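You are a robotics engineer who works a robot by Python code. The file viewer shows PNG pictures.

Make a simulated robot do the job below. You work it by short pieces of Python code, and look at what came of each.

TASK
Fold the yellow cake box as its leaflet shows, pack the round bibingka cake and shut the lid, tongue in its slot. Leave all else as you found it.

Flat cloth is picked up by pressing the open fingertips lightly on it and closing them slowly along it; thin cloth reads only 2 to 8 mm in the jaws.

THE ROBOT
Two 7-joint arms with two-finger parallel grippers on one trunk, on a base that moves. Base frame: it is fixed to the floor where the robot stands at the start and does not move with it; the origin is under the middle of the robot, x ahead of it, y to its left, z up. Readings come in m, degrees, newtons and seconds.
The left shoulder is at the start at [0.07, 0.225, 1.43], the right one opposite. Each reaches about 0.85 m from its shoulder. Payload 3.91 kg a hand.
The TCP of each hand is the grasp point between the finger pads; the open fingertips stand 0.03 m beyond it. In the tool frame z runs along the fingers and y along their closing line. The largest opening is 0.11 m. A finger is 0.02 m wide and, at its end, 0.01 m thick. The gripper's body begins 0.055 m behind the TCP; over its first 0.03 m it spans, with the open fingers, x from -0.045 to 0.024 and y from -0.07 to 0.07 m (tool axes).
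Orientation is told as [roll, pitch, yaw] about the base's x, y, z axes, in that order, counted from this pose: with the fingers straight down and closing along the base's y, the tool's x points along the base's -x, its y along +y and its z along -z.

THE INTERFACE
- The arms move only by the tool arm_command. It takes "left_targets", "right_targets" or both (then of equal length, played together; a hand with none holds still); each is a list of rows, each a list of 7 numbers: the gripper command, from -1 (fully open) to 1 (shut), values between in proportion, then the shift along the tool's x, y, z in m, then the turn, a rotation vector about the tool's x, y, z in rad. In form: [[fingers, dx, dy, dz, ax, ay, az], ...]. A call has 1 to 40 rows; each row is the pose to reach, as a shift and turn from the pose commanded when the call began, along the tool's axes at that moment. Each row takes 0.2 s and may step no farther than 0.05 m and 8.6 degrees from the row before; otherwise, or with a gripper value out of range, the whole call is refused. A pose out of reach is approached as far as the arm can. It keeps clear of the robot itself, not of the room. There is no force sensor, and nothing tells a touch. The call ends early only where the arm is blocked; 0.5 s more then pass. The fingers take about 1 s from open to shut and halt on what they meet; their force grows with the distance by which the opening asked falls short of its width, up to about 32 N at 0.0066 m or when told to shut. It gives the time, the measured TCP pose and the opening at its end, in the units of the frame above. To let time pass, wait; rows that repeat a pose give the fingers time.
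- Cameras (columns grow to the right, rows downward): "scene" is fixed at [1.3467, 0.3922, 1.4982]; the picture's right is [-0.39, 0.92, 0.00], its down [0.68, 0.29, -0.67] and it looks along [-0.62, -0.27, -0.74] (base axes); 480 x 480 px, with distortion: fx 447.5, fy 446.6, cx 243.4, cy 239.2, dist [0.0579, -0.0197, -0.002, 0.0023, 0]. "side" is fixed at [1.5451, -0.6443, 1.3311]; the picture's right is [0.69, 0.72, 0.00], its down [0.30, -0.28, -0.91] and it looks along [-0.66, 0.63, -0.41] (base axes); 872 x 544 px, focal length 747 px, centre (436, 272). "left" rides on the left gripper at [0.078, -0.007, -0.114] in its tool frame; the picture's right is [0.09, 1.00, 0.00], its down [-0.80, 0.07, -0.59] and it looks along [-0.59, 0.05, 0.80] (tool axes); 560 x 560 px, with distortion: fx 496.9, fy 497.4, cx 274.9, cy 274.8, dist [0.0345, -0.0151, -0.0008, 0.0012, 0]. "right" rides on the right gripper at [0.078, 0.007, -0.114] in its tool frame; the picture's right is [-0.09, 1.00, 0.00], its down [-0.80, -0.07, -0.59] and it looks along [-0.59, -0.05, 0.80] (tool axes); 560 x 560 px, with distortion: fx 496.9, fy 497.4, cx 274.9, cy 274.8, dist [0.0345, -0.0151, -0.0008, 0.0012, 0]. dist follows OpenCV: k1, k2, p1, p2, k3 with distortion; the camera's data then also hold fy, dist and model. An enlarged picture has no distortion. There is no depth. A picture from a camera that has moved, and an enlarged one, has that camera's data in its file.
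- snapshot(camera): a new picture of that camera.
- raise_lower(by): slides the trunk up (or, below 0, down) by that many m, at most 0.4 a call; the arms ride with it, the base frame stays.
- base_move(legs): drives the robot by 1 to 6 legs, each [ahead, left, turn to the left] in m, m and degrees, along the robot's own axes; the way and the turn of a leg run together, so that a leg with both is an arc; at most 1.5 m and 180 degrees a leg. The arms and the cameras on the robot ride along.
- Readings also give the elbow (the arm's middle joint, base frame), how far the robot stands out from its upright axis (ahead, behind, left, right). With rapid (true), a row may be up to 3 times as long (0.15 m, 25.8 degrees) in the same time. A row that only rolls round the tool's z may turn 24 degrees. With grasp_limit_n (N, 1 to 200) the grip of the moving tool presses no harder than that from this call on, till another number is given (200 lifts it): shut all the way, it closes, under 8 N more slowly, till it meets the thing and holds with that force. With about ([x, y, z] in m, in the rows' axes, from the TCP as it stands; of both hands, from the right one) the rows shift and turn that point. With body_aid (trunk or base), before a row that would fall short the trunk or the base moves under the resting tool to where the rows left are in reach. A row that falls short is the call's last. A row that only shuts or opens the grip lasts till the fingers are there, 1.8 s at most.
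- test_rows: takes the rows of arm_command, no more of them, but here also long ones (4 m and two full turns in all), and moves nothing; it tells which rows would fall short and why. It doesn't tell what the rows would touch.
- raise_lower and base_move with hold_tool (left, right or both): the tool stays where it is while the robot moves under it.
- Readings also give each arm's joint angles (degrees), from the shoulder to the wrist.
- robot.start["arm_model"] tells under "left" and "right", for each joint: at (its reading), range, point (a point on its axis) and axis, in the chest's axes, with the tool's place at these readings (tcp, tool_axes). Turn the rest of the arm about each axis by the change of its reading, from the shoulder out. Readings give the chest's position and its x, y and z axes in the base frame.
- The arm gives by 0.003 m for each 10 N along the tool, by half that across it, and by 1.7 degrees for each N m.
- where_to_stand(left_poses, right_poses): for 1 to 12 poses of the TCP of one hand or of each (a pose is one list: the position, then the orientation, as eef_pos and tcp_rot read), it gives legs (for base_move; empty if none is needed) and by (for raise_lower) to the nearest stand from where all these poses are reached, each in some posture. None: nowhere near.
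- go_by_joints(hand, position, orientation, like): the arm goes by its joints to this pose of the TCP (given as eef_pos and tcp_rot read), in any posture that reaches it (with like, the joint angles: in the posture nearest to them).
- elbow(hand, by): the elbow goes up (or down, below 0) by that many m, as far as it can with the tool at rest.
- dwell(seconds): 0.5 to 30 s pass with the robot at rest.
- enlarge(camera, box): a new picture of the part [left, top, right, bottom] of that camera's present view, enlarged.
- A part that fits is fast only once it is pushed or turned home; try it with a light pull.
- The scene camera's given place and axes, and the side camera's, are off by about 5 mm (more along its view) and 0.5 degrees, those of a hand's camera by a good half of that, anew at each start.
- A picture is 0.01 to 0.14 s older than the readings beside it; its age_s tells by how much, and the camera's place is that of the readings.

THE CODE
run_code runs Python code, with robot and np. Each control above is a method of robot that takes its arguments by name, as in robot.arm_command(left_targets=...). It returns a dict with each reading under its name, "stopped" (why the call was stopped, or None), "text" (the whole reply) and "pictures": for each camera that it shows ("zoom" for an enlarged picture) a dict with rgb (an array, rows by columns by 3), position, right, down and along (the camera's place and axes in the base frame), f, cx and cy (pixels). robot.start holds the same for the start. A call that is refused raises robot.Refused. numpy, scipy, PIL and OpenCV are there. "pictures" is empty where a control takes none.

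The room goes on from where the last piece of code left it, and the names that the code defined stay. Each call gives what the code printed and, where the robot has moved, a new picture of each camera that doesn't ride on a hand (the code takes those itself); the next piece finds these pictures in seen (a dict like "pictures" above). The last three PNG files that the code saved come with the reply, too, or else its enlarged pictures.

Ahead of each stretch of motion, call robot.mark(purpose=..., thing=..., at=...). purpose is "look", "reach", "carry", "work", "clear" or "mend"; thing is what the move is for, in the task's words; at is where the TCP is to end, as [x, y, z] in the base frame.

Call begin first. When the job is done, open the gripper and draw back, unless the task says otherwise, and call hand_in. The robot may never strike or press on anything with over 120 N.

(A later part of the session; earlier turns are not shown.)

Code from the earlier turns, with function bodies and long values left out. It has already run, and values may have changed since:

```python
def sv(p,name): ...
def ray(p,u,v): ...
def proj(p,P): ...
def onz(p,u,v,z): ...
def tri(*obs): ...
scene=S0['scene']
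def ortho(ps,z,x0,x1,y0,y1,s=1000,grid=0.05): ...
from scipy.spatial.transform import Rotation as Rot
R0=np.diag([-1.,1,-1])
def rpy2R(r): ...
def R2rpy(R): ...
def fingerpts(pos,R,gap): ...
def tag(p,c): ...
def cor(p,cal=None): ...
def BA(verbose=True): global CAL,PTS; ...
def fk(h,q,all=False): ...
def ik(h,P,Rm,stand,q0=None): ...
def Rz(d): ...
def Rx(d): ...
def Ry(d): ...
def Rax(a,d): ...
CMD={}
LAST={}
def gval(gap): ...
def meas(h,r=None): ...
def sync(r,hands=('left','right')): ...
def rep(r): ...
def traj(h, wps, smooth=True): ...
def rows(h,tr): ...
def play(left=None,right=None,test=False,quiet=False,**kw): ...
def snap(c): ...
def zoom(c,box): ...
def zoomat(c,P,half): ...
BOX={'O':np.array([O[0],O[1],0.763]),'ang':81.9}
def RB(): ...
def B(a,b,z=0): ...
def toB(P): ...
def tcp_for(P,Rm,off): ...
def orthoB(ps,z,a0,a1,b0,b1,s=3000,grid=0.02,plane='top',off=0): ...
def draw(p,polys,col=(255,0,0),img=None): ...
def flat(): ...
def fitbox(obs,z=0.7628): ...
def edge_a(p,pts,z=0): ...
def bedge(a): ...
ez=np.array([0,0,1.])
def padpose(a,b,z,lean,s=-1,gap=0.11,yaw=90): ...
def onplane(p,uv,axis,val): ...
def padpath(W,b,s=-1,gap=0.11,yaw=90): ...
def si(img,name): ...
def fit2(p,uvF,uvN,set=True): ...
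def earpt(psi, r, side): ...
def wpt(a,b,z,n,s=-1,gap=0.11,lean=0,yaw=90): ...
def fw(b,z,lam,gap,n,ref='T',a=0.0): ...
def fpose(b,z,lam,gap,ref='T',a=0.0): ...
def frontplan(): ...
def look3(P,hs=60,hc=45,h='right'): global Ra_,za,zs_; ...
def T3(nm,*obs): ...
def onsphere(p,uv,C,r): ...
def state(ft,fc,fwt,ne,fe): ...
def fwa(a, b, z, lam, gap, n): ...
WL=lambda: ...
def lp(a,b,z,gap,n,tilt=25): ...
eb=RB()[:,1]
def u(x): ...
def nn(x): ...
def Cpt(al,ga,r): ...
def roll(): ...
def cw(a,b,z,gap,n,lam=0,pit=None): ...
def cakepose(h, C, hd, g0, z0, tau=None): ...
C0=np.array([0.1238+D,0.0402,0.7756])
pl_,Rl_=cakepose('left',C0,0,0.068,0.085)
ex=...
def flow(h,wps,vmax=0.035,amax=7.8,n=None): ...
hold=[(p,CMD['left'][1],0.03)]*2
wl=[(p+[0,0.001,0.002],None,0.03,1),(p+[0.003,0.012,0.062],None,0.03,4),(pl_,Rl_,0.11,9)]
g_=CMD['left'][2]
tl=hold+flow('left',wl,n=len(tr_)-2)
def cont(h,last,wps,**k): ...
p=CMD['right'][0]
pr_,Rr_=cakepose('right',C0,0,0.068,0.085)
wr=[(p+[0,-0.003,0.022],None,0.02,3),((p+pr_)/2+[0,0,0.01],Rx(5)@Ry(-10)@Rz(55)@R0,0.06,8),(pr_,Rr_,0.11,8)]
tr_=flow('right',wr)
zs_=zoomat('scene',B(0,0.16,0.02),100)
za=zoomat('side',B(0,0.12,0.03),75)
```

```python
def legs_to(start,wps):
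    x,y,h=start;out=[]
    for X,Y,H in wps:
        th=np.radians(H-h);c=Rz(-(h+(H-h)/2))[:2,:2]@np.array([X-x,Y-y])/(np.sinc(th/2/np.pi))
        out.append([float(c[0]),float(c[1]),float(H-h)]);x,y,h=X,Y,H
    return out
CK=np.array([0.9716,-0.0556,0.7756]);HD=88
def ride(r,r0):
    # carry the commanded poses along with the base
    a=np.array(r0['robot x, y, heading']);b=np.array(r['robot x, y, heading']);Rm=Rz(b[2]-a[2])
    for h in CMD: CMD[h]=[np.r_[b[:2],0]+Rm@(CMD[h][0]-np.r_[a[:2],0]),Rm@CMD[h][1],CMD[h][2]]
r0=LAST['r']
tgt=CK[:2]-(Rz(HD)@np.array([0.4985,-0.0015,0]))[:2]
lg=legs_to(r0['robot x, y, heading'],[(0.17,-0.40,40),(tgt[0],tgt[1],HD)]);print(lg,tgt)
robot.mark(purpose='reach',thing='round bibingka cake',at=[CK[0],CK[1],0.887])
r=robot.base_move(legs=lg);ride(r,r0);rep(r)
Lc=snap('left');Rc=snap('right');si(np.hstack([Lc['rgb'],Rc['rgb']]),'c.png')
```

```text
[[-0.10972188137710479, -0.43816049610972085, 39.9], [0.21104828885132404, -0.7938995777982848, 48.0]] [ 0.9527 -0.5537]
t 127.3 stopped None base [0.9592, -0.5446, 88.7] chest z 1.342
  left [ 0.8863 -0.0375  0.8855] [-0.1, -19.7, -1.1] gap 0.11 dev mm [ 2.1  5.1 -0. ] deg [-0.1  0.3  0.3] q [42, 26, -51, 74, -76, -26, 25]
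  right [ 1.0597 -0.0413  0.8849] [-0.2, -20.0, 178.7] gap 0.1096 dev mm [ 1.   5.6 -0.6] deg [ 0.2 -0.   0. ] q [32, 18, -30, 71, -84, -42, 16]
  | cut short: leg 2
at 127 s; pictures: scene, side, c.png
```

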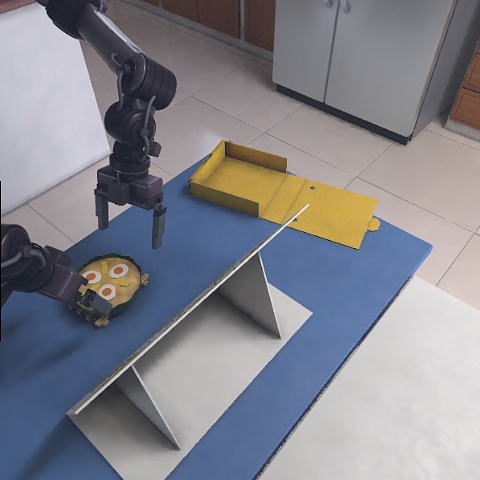

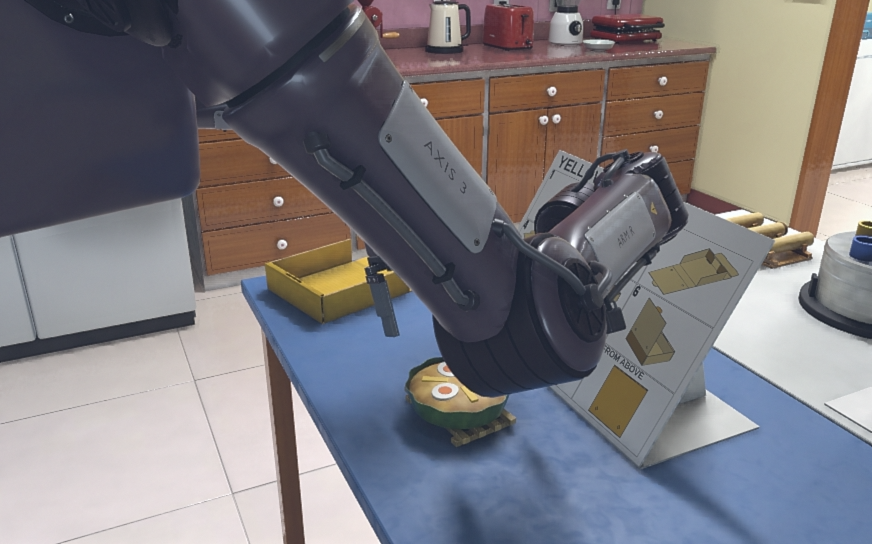

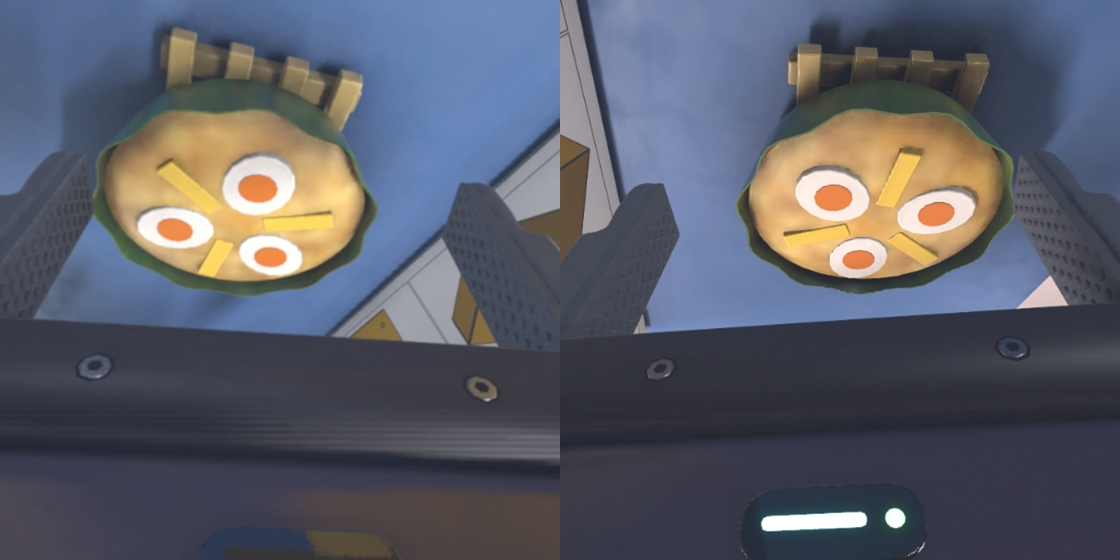

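```python
print(r['text'][-400:])
Y=[]
for nm,a,b in[('yolk1',(171,230),(372,214)),('yolk2',(259,189),(299,260)),('yolk3',(270,257),(272,198))]:
    P,e=tri((cor(Lc),*a),(cor(Rc),*b));print(nm,P,e,PTS[nm],onz(cor(Lc),*a,0.8095),onz(cor(Rc),*b,0.8095));Y.append(P)
print(np.mean(Y,0))
def circ(C,rad,z,n=48): return [np.array([C[0]+rad*np.cos(t),C[1]+rad*np.sin(t),z]) for t in np.linspace(0,2*np.pi,n)]
Cc=np.mean(Y,0)
si(np.hstack([draw(p_,[circ(Cc,0.069,0.809),circ(Cc,0.059,0.7756)]) for p_ in(Lc,Rc)]),'c.png')
for uv in[(183,32),(350,76)]: print('trivet L',onz(cor(Lc),*uv,0.7756))
for uv in[(250,46),(416,56)]: print('trivet R',onz(cor(Rc),*uv,0.7756))
s2=snap('scene');print('leaflet diff',np.abs(s2['rgb'][300:470,100:300].astype(int)-scene['rgb'][300:470,100:300]).mean())
```

```text
nger_gap: 0.1096
right_joint angles: [31.8, 17.7, -29.6, 71.0, -84.0, -42.2, 15.7]
right_elbow: [1.2712, -0.3082, 1.1055]
trunk travel left (down, up): [-0.837, 0.103]
robot x, y, heading: [0.9592, -0.5446, 88.7]
stands out: [0.57, 0.265, 0.425, 0.382]
chest position: [0.9603, -0.5337, 1.342]
chest axes: [[0.0248, 0.9997, -0.0045], [-0.9997, 0.0248, 0.0003], [0.0004, 0.0045, 1.0]]
cut short: leg 2
yolk1 [ 0.9777 -0.0839  0.8098] [0.0023, 0.0023] [ 0.9773 -0.0845  0.8097] [ 0.9787 -0.0863  0.8095] [ 0.9782 -0.0816  0.8095]
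yolk2 [ 0.9454 -0.0442  0.81  ] [0.0001, 0.0001] [ 0.9442 -0.0441  0.8092] [ 0.946  -0.0442  0.8095] [ 0.9447 -0.0441  0.8095]
yolk3 [ 0.9962 -0.0358  0.8096] [0.001, 0.001] [ 0.9952 -0.0356  0.8094] [ 0.9962 -0.0368  0.8095] [ 0.9961 -0.0347  0.8095]
[ 0.9731 -0.0546  0.8098]
trivet L [ 0.8974 -0.0771  0.7756]
trivet L [ 0.9111 -0.0089  0.7756]
trivet R [ 1.0501 -0.0324  0.7756]
trivet R [ 1.0371 -0.1007  0.7756]
leaflet diff 1.325794117647059
at 127 s; pictures: c.png
```

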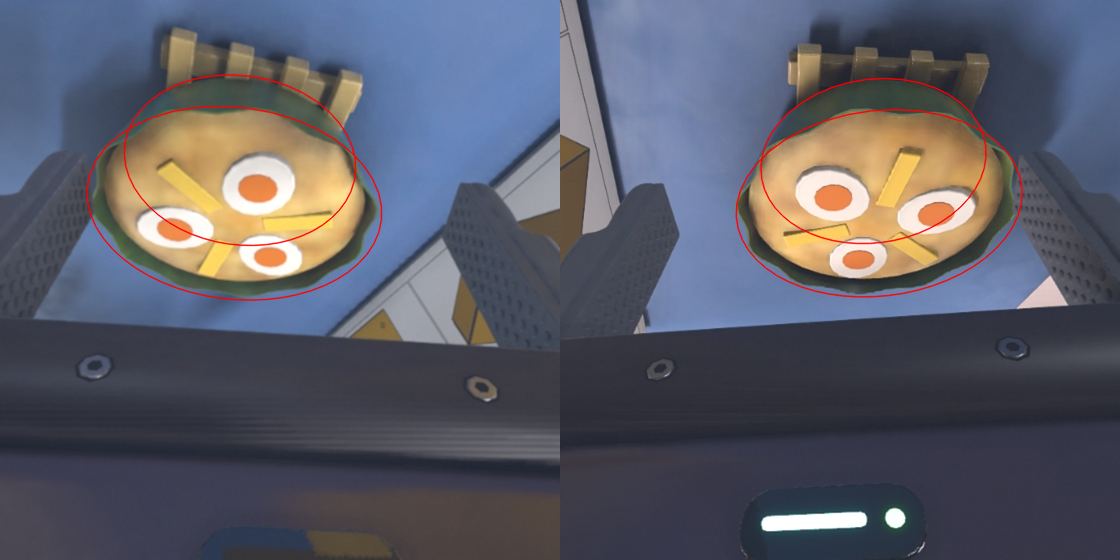

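```python
sync(LAST['r'])
CK=np.array([0.9735,-0.0542,0.7756]);HD=88.5
W={h:[(*cakepose(h,CK,HD,0.056,0.045),0.11,3),(*cakepose(h,CK,HD,0.041,0.0105),0.11,4)] for h in CMD}
tl,tr_=traj('left',W['left']),traj('right',W['right'])
t=play(tl,tr_,test=True)
def cpts():
    for h in CMD:
        p,Rm=meas(h);g=LAST['r'][h+'_finger_gap']
        print(h,[(Rz(HD).T@(p+Rm@np.array([-0.0096,s*g/2,0.03])-CK)).round(4) for s in(1,-1)])
if 'every row' in t['text']:
    robot.mark(purpose='reach',thing='round bibingka cake',at=W['right'][-1][0].tolist())
    r=play(tl,tr_);cpts()
    Lc=snap('left');Rc=snap('right');si(np.hstack([Lc['rgb'],Rc['rgb']]),'c.png');sv(zoomat('side',CK+[0,0,0.02],60),'a.png')
```

```text
TEST every row is in reach
t 129.6 stopped None base [0.9593, -0.5446, 88.7] chest z 1.3422
  left [ 0.9134 -0.0522  0.8117] [0.0, -20.1, -1.7] gap 0.11 dev mm [0.2 0.4 0.7] deg [-0.  -0.1 -0.2] q [38, 21, -56, 64, -64, -26, 15]
  right [ 1.0346 -0.0578  0.8107] [-0.2, -20.0, 178.7] gap 0.1096 dev mm [ 0.8 -2.  -0.3] deg [ 0.2 -0.   0.1] q [29, 16, -38, 64, -67, -39, 5]
  | left joints allow a turn about the tool's z of: [240.0, -210.0]
  | right joints allow a turn about the tool's z of: [160.0, -240.0]
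left [array([0.0554, 0.0406, 0.0112]), array([-0.0546,  0.041 ,  0.0112])]
right [array([-0.0568, -0.042 ,  0.01  ]), array([ 0.0528, -0.0418,  0.0104])]
at 130 s; pictures: scene, side, c.png, a.png
```

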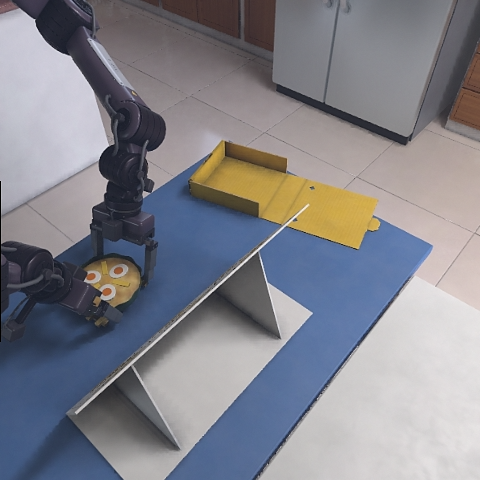

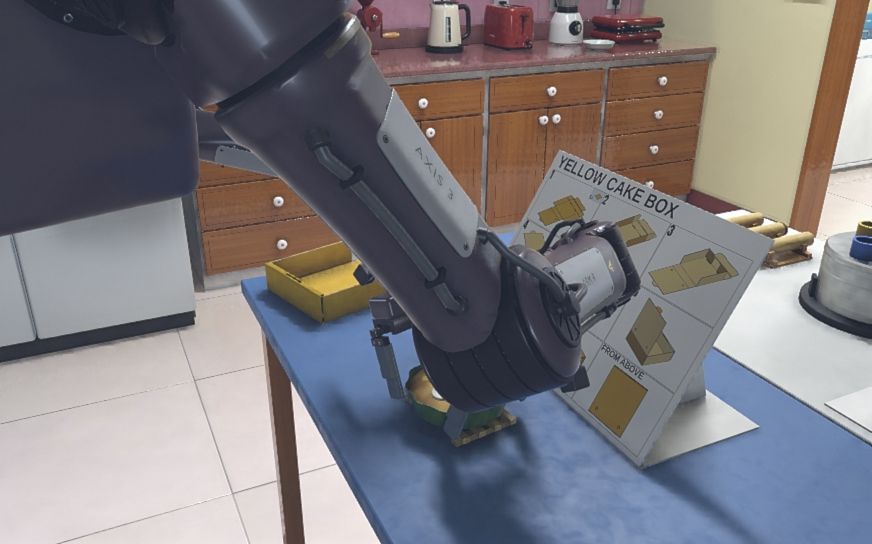

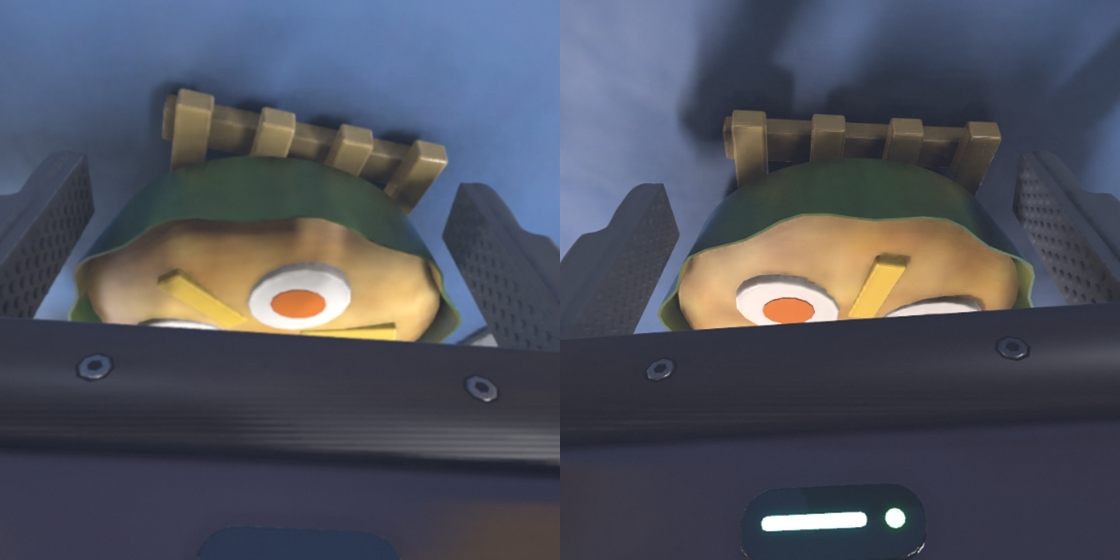

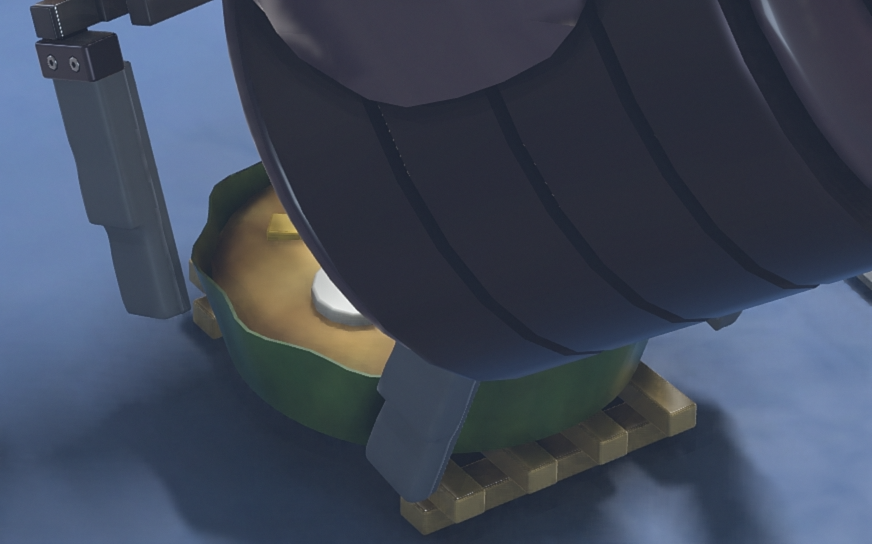

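```python
r=play(traj('left',[(None,None,0.07,1),(None,None,0.07,2)],smooth=False),traj('right',[(CMD['right'][0]+[0,0.0015,0],None,0.07,1),(None,None,0.07,2)],smooth=False),grasp_limit_n=6);cpts()
Lc=snap('left');Rc=snap('right');si(np.hstack([Lc['rgb'],Rc['rgb']]),'c.png')
```

```text
t 131.4 stopped None base [0.9594, -0.5446, 88.7] chest z 1.3422
  left [ 0.9123 -0.054   0.8113] [0.0, -19.8, -1.4] gap 0.0895 dev mm [-0.9 -1.4  0.3] deg [0.  0.2 0.1] q [38, 21, -56, 64, -64, -26, 16]
  right [ 1.035  -0.0563  0.8117] [0.2, -19.7, 178.9] gap 0.0958 dev mm [ 1.2 -2.   0.7] deg [-0.2 -0.3  0.5] q [30, 16, -38, 62, -68, -39, 5]
  | left joints allow a turn about the tool's z of: [240.0, -210.0]
  | right joints allow a turn about the tool's z of: [160.0, -240.0]
left [array([0.0434, 0.0421, 0.0107]), array([-0.0461,  0.0419,  0.0107])]
right [array([-0.0486, -0.0428,  0.0112]), array([ 0.0472, -0.042 ,  0.0109])]
at 131 s; pictures: scene, side, c.png
```

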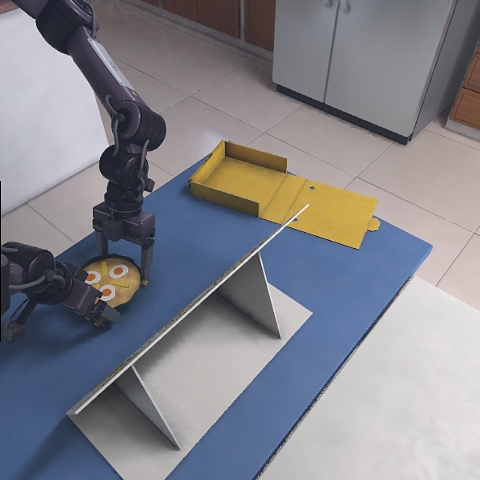

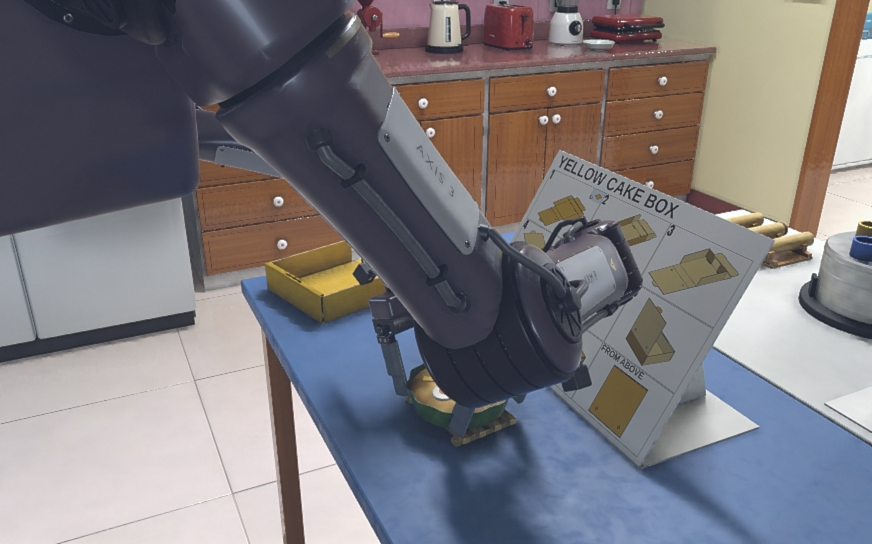

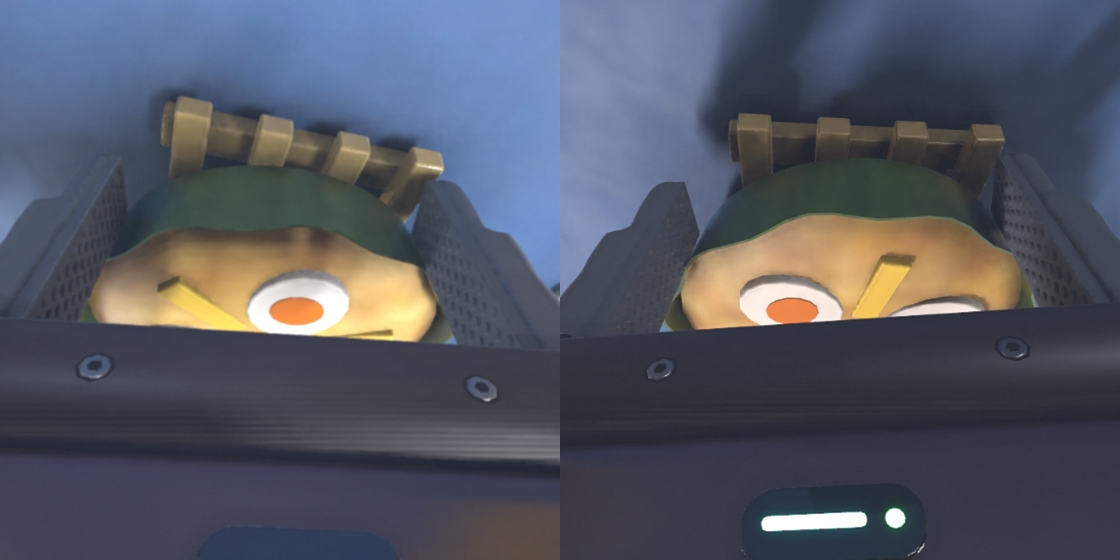

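```python
gv=Rz(HD)@np.array([0,-1.,0])
robot.mark(purpose='carry',thing='round bibingka cake',at=(B(0.06,0.092,0.036)).tolist())
pL0,pR0=CMD['left'][0].copy(),CMD['right'][0].copy()
r=play(traj('left',[(pL0+0.0007*gv+0.015*ez,None,None,4)]),traj('right',[(pR0-0.0007*gv+0.015*ez,None,None,4)]));cpts()
Lc2=snap('left');Rc2=snap('right');si(np.hstack([Lc2['rgb'],Rc2['rgb']]),'c.png')
ok=r['left_finger_gap']>0.085 and r['right_finger_gap']>0.09
if ok:
    tl,tr_=traj('left',[(pL0+0.0007*gv+0.062*ez,None,None,6)]),traj('right',[(pR0-0.0007*gv+0.062*ez,None,None,6)])
    t=play(tl,tr_,test=True)
```

```text
t 133.0 stopped None base [0.9593, -0.5446, 88.7] chest z 1.3422
  left [ 0.9109 -0.0522  0.8248] [0.2, -19.6, -1.6] gap 0.0869 dev mm [-3.   0.4 -1.2] deg [ 0.2  0.4 -0. ] q [38, 22, -55, 67, -66, -27, 18]
  right [ 1.0354 -0.057   0.8249] [0.2, -19.6, 178.6] gap 0.0939 dev mm [ 2.3 -2.7 -1.1] deg [-0.2 -0.4  0.2] q [30, 17, -38, 66, -71, -40, 8]
  | left joints allow a turn about the tool's z of: [240.0, -210.0]
  | right joints allow a turn about the tool's z of: [170.0, -240.0]
left [array([0.0439, 0.0435, 0.0243]), array([-0.043 ,  0.0435,  0.024 ])]
right [array([-0.0483, -0.043 ,  0.0244]), array([ 0.0456, -0.0427,  0.0241])]
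TEST every row is in reach
at 133 s; pictures: scene, side, c.png
```

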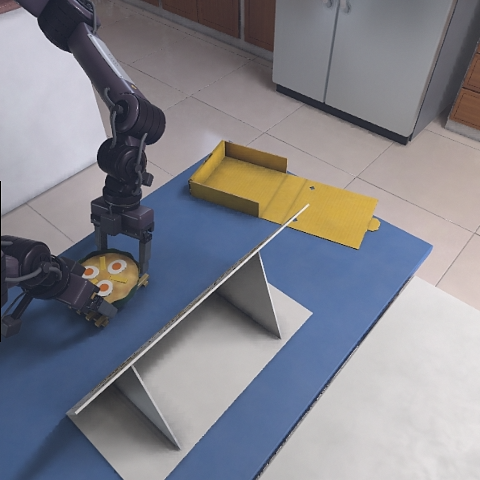

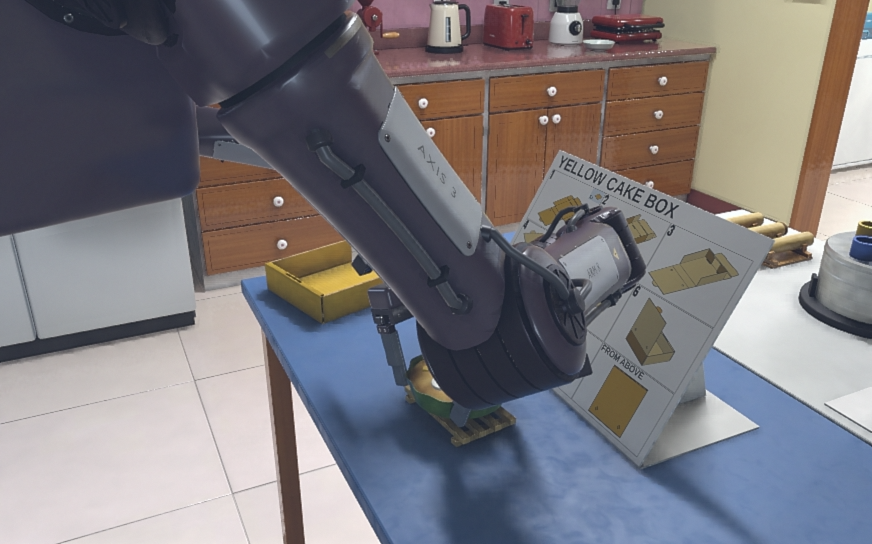

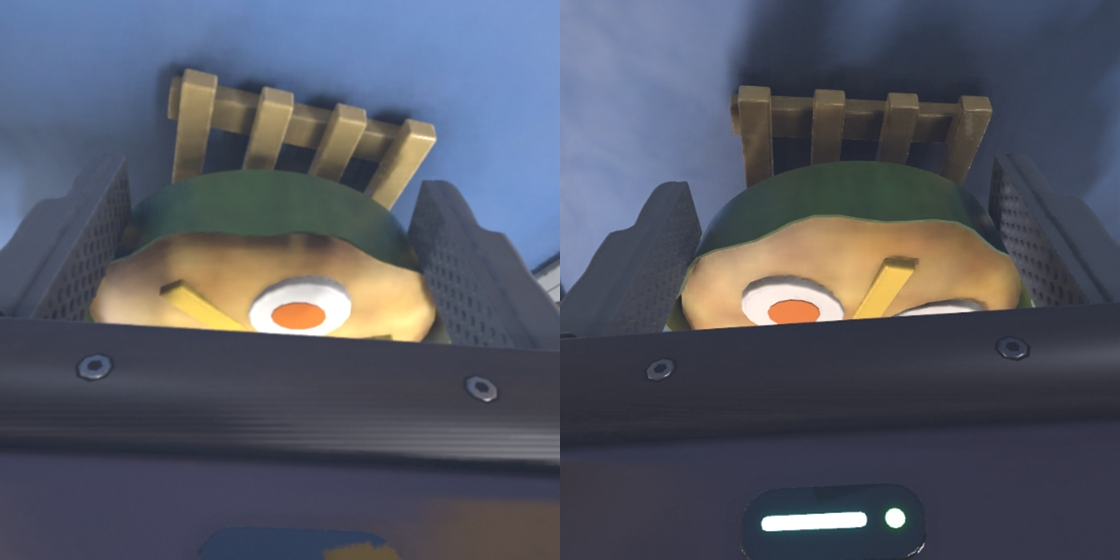

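```python
r=play(tl,tr_);cpts()
r0=LAST['r'];b0=np.array(r0['robot x, y, heading'])
BOX['O']=BOX['O']-0.001*eb
Cb=B(0,0.092,0)
dxy=Cb[:2]-CK[:2]-np.array([0.0,0.0]);lg=legs_to(b0,[(b0[0]+dxy[0],b0[1]+dxy[1]-0.004,b0[2])]);print(lg)
dv={h:(meas(h)[0]-CMD[h][0]) for h in CMD}
if r['left_finger_gap']>0.08 and r['right_finger_gap']>0.085:
    r=robot.base_move(legs=lg);ride(r,r0);rep(r)
    Lc=snap('left');Rc=snap('right');si(np.hstack([draw(Lc,WL()),draw(Rc,WL())]),'c.png')
    zs_=zoomat('scene',B(0,0.09,0.05),70);sv(zs_,'a.png')
```

```text
t 134.9 stopped None base [0.9593, -0.5446, 88.7] chest z 1.3417
  left [ 0.9106 -0.0536  0.8741] [-0.3, -19.6, -1.1] gap 0.086 dev mm [-3.3 -1.   1.1] deg [-0.3  0.4  0.3] q [40, 24, -52, 75, -74, -28, 26]
  right [ 1.0349 -0.056   0.8721] [0.1, -19.7, 178.6] gap 0.0931 dev mm [ 1.8 -1.7 -0.9] deg [-0.1 -0.3  0.1] q [32, 19, -37, 73, -79, -39, 19]
  | left joints allow a turn about the tool's z of: [250.0, -160.0]
  | right joints allow a turn about the tool's z of: [160.0, -250.0]
left [array([0.0419, 0.044 , 0.0732]), array([-0.0441,  0.0436,  0.0737])]
right [array([-0.0468, -0.0424,  0.0716]), array([ 0.0463, -0.0422,  0.0714])]
[[0.0969895825370433, 0.4046287284746531, 0.0]]
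t 137.7 stopped None base [0.5598, -0.4259, 87.8] chest z 1.3407
  left [0.5219 0.0576 0.8737] [-0.1, -19.5, -2.0] gap 0.086 dev mm [-0.3 -9.1  0.7] deg [-0.1  0.5  0.4] q [40, 24, -52, 75, -74, -28, 26]
  right [0.6467 0.0529 0.8733] [0.0, -19.8, 177.7] gap 0.0931 dev mm [  5.4 -10.3   0.3] deg [-0.  -0.2  0.1] q [32, 19, -37, 73, -80, -39, 19]
at 138 s; pictures: scene, side, c.png, a.png
```

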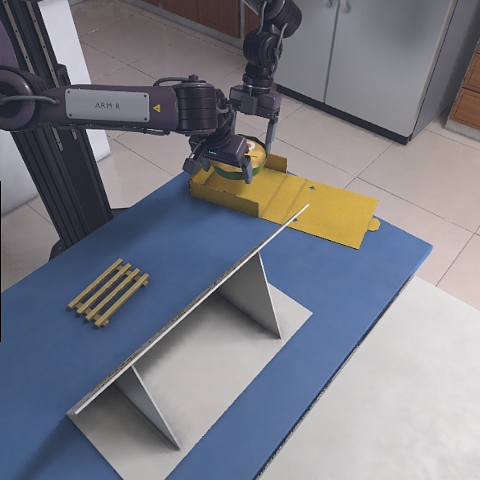

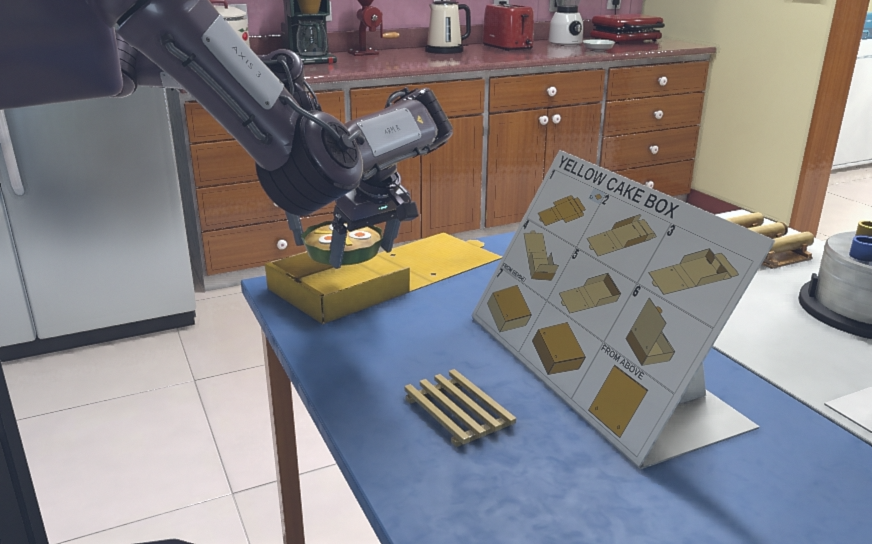

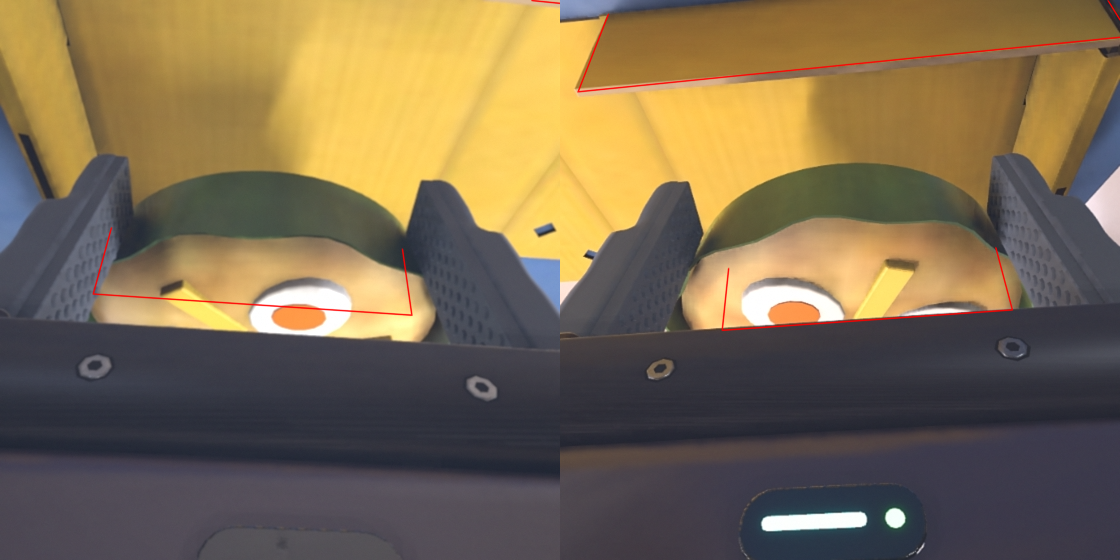

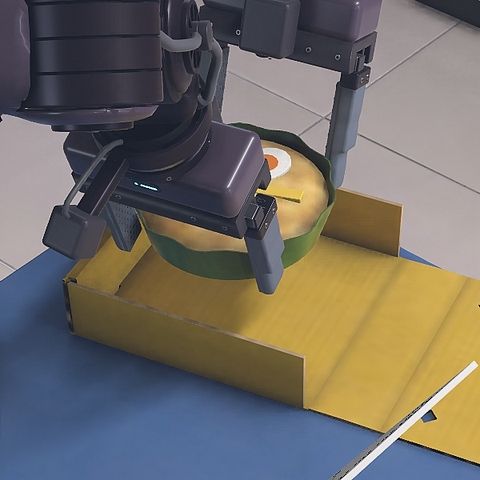

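```python
Rd=Rz(-0.9)
for h in CMD:
    CMD[h][0]=meas(h)[0]-Rd@dv[h]
mid=(meas('left')[0]+meas('right')[0])/2
d=np.r_[(B(0.0,0.0915)-mid)[:2],0];print(d,toB(mid))
W={h:[(CMD[h][0]+d-0.012*ez,None,None,3),(CMD[h][0]+d-0.062*ez,None,None,5)] for h in CMD}
tl,tr_=traj('left',W['left']),traj('right',W['right'])
t=play(tl,tr_,test=True)
def cptsB():
    for h in CMD:
        p,Rm=meas(h);g=LAST['r'][h+'_finger_gap']
        print(h,[toB(p+Rm@np.array([-0.0096,s*g/2,0.03])).round(4) for s in(1,-1)])
if 'every row' in t['text']:
    r=play(tl,tr_);cptsB()
    r=play(*[traj(h,[(CMD[h][0]-0.013*ez,None,None,4)]) for h in('left','right')]);cptsB()
    Lc=snap('left');Rc=snap('right');si(np.hstack([draw(Lc,WL()),draw(Rc,WL())]),'c.png')
    zs_=zoomat('scene',B(0,0.09,0.03),60);sv(zs_,'a.png')
```

```text
[-0.0131  0.0002  0.    ] [0.0131 0.0918 0.1107]
TEST every row is in reach
t 139.7 stopped None base [0.5595, -0.4258, 87.8] chest z 1.3405
  left [0.5066 0.058  0.8116] [-0.2, -19.7, -1.9] gap 0.0854 dev mm [-5.5 -0.7  1. ] deg [-0.2  0.3  0.4] q [37, 23, -56, 65, -64, -26, 15]
  right [0.6315 0.0518 0.8103] [0.1, -19.7, 178.0] gap 0.0931 dev mm [-0.2 -3.1 -1.9] deg [-0.1 -0.3  0.4] q [33, 17, -45, 63, -66, -35, 10]
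  | left joints allow a turn about the tool's z of: [240.0, -210.0]
  | right joints allow a turn about the tool's z of: [180.0, -240.0]
left [array([-0.0455,  0.1344,  0.0237]), array([-0.0454,  0.049 ,  0.0239])]
right [array([0.0413, 0.0434, 0.0226]), array([0.0413, 0.1365, 0.0224])]
t 140.8 stopped None base [0.5595, -0.4258, 87.8] chest z 1.3405
  left [0.5072 0.0578 0.7978] [-0.3, -19.6, -1.9] gap 0.0854 dev mm [-4.9 -0.9  0.2] deg [-0.3  0.4  0.4] q [37, 22, -56, 62, -62, -25, 13]
  right [0.6313 0.0527 0.7979] [0.1, -19.9, 178.0] gap 0.0931 dev mm [-0.4 -2.2 -1.3] deg [-0.1 -0.1  0.4] q [33, 16, -46, 60, -64, -34, 7]
  | left joints allow a turn about the tool's z of: [240.0, -220.0]
  | right joints allow a turn about the tool's z of: [170.0, -240.0]
left [array([-0.0449,  0.1342,  0.0097]), array([-0.0449,  0.0488,  0.0102])]
right [array([0.041 , 0.0443, 0.0102]), array([0.0409, 0.1374, 0.0101])]
at 141 s; pictures: scene, side, c.png, a.png
```

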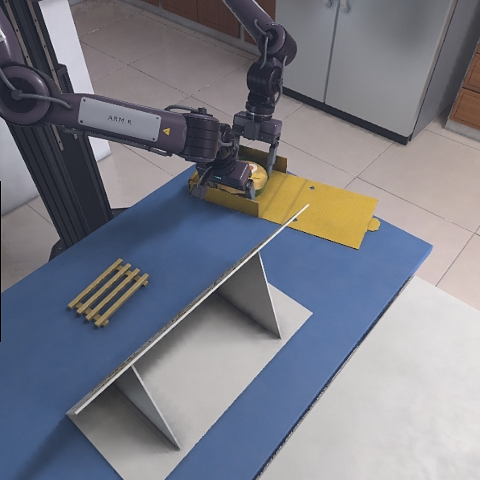

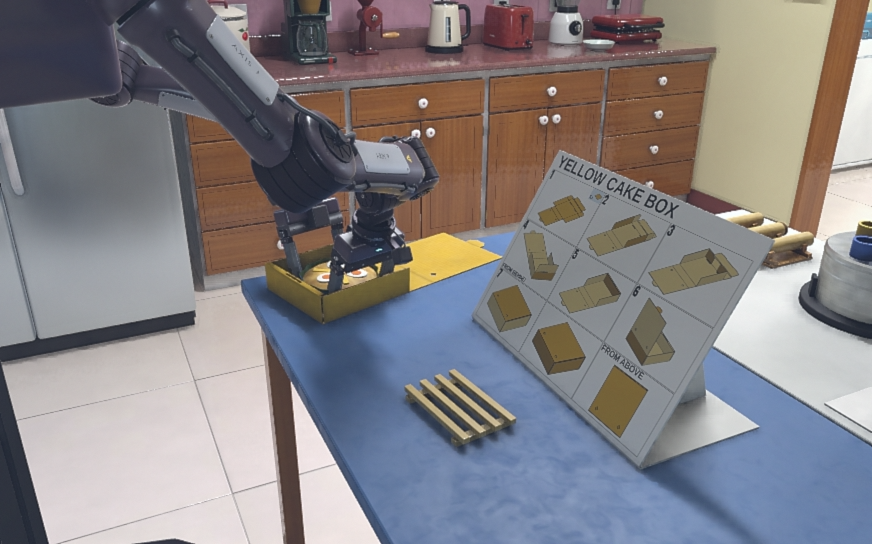

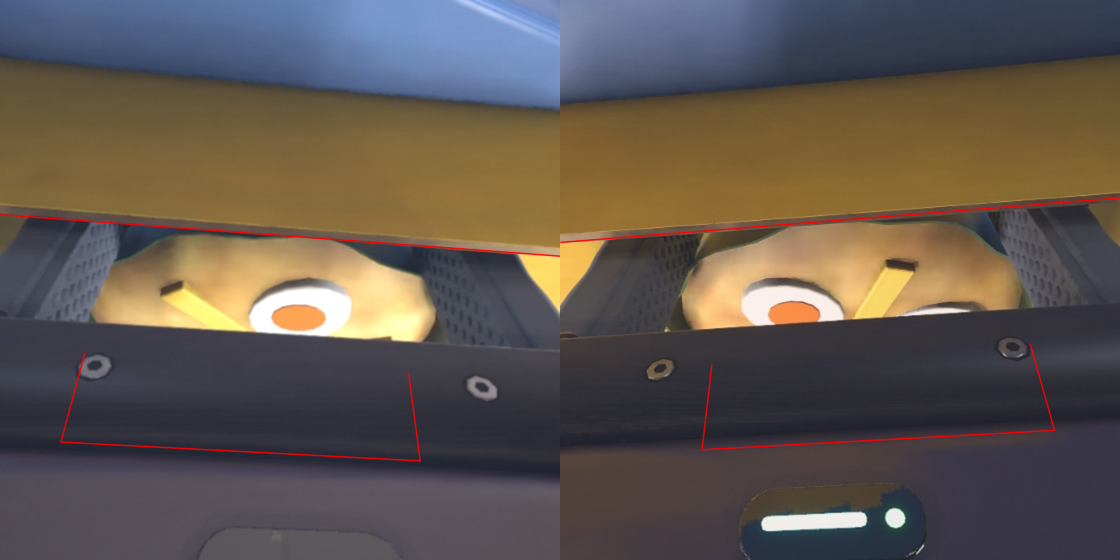

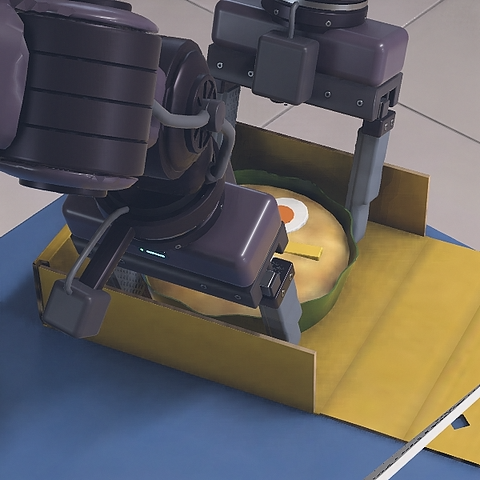

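```python
ea=RB()[:,0];eb=RB()[:,1]
pL0,pR0=CMD['left'][0].copy(),CMD['right'][0].copy()
r=play(*[traj(h,[(CMD[h][0]-0.0015*ez,None,None,2)]) for h in('left','right')]);cptsB()
robot.mark(purpose='clear',thing='round bibingka cake',at=(pR0+0.02*ea+0.08*ez).tolist())
tl=traj('left',[(pL0-0.001*ez,None,0.11,1),(pL0-0.002*ea-0.001*ez,None,0.11,3),(pL0-0.004*ea+0.004*ez,None,0.11,1),(pL0-0.016*ea+0.045*ez,None,0.11,4),(pL0-0.026*ea+0.085*ez,None,0.11,3)])
tr_=traj('right',[(pR0-0.001*ez,None,0.11,1),(pR0+0.004*ea-0.001*ez,None,0.11,3),(pR0+0.006*ea+0.004*ez,None,0.11,1),(pR0+0.018*ea+0.045*ez,None,0.11,4),(pR0+0.028*ea+0.085*ez,None,0.11,3)])
t=play(tl,tr_,test=True)
if 'every row' in t['text']:
    r=play(tl,tr_,grasp_limit_n=200)
    Lc=snap('left');Rc=snap('right');si(np.hstack([draw(Lc,WL()),draw(Rc,WL())]),'c.png')
    zs_=zoomat('scene',B(0,0.09,0.03),60);sv(zs_,'a.png')
```

```text
t 141.6 stopped None base [0.5595, -0.4258, 87.8] chest z 1.3405
  left [0.507  0.0588 0.7968] [-0.3, -19.6, -1.8] gap 0.0854 dev mm [-5.1  0.1  0.7] deg [-0.3  0.4  0.5] q [37, 22, -56, 62, -62, -25, 13]
  right [0.631  0.0529 0.7977] [0.1, -19.9, 178.1] gap 0.0931 dev mm [-0.7 -2.  -0. ] deg [-0.1 -0.1  0.5] q [33, 16, -46, 60, -64, -34, 7]
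  | left joints allow a turn about the tool's z of: [240.0, -220.0]
  | right joints allow a turn about the tool's z of: [170.0, -240.0]
left [array([-0.0452,  0.1352,  0.0087]), array([-0.0451,  0.0498,  0.0092])]
right [array([0.0408, 0.0444, 0.01  ]), array([0.0405, 0.1375, 0.0099])]
TEST every row is in reach
t 145.0 stopped None base [0.5595, -0.4258, 87.8] chest z 1.34
  left [0.4838 0.0595 0.886 ] [-0.1, -20.0, -2.5] gap 0.1094 dev mm [-2.3 -0.1  3.4] deg [-0.1  0.  -0.1] q [40, 30, -52, 78, -75, -24, 26]
  right [0.6566 0.0537 0.884 ] [0.0, -19.9, 178.0] gap 0.11 dev mm [-3.1 -0.2 -0.2] deg [-0.  -0.1  0.4] q [37, 24, -45, 76, -78, -31, 24]
  | left joints allow a turn about the tool's z of: [240.0, -150.0]
  | right joints allow a turn about the tool's z of: [150.0, -240.0]
at 145 s; pictures: scene, side, c.png, a.png
```

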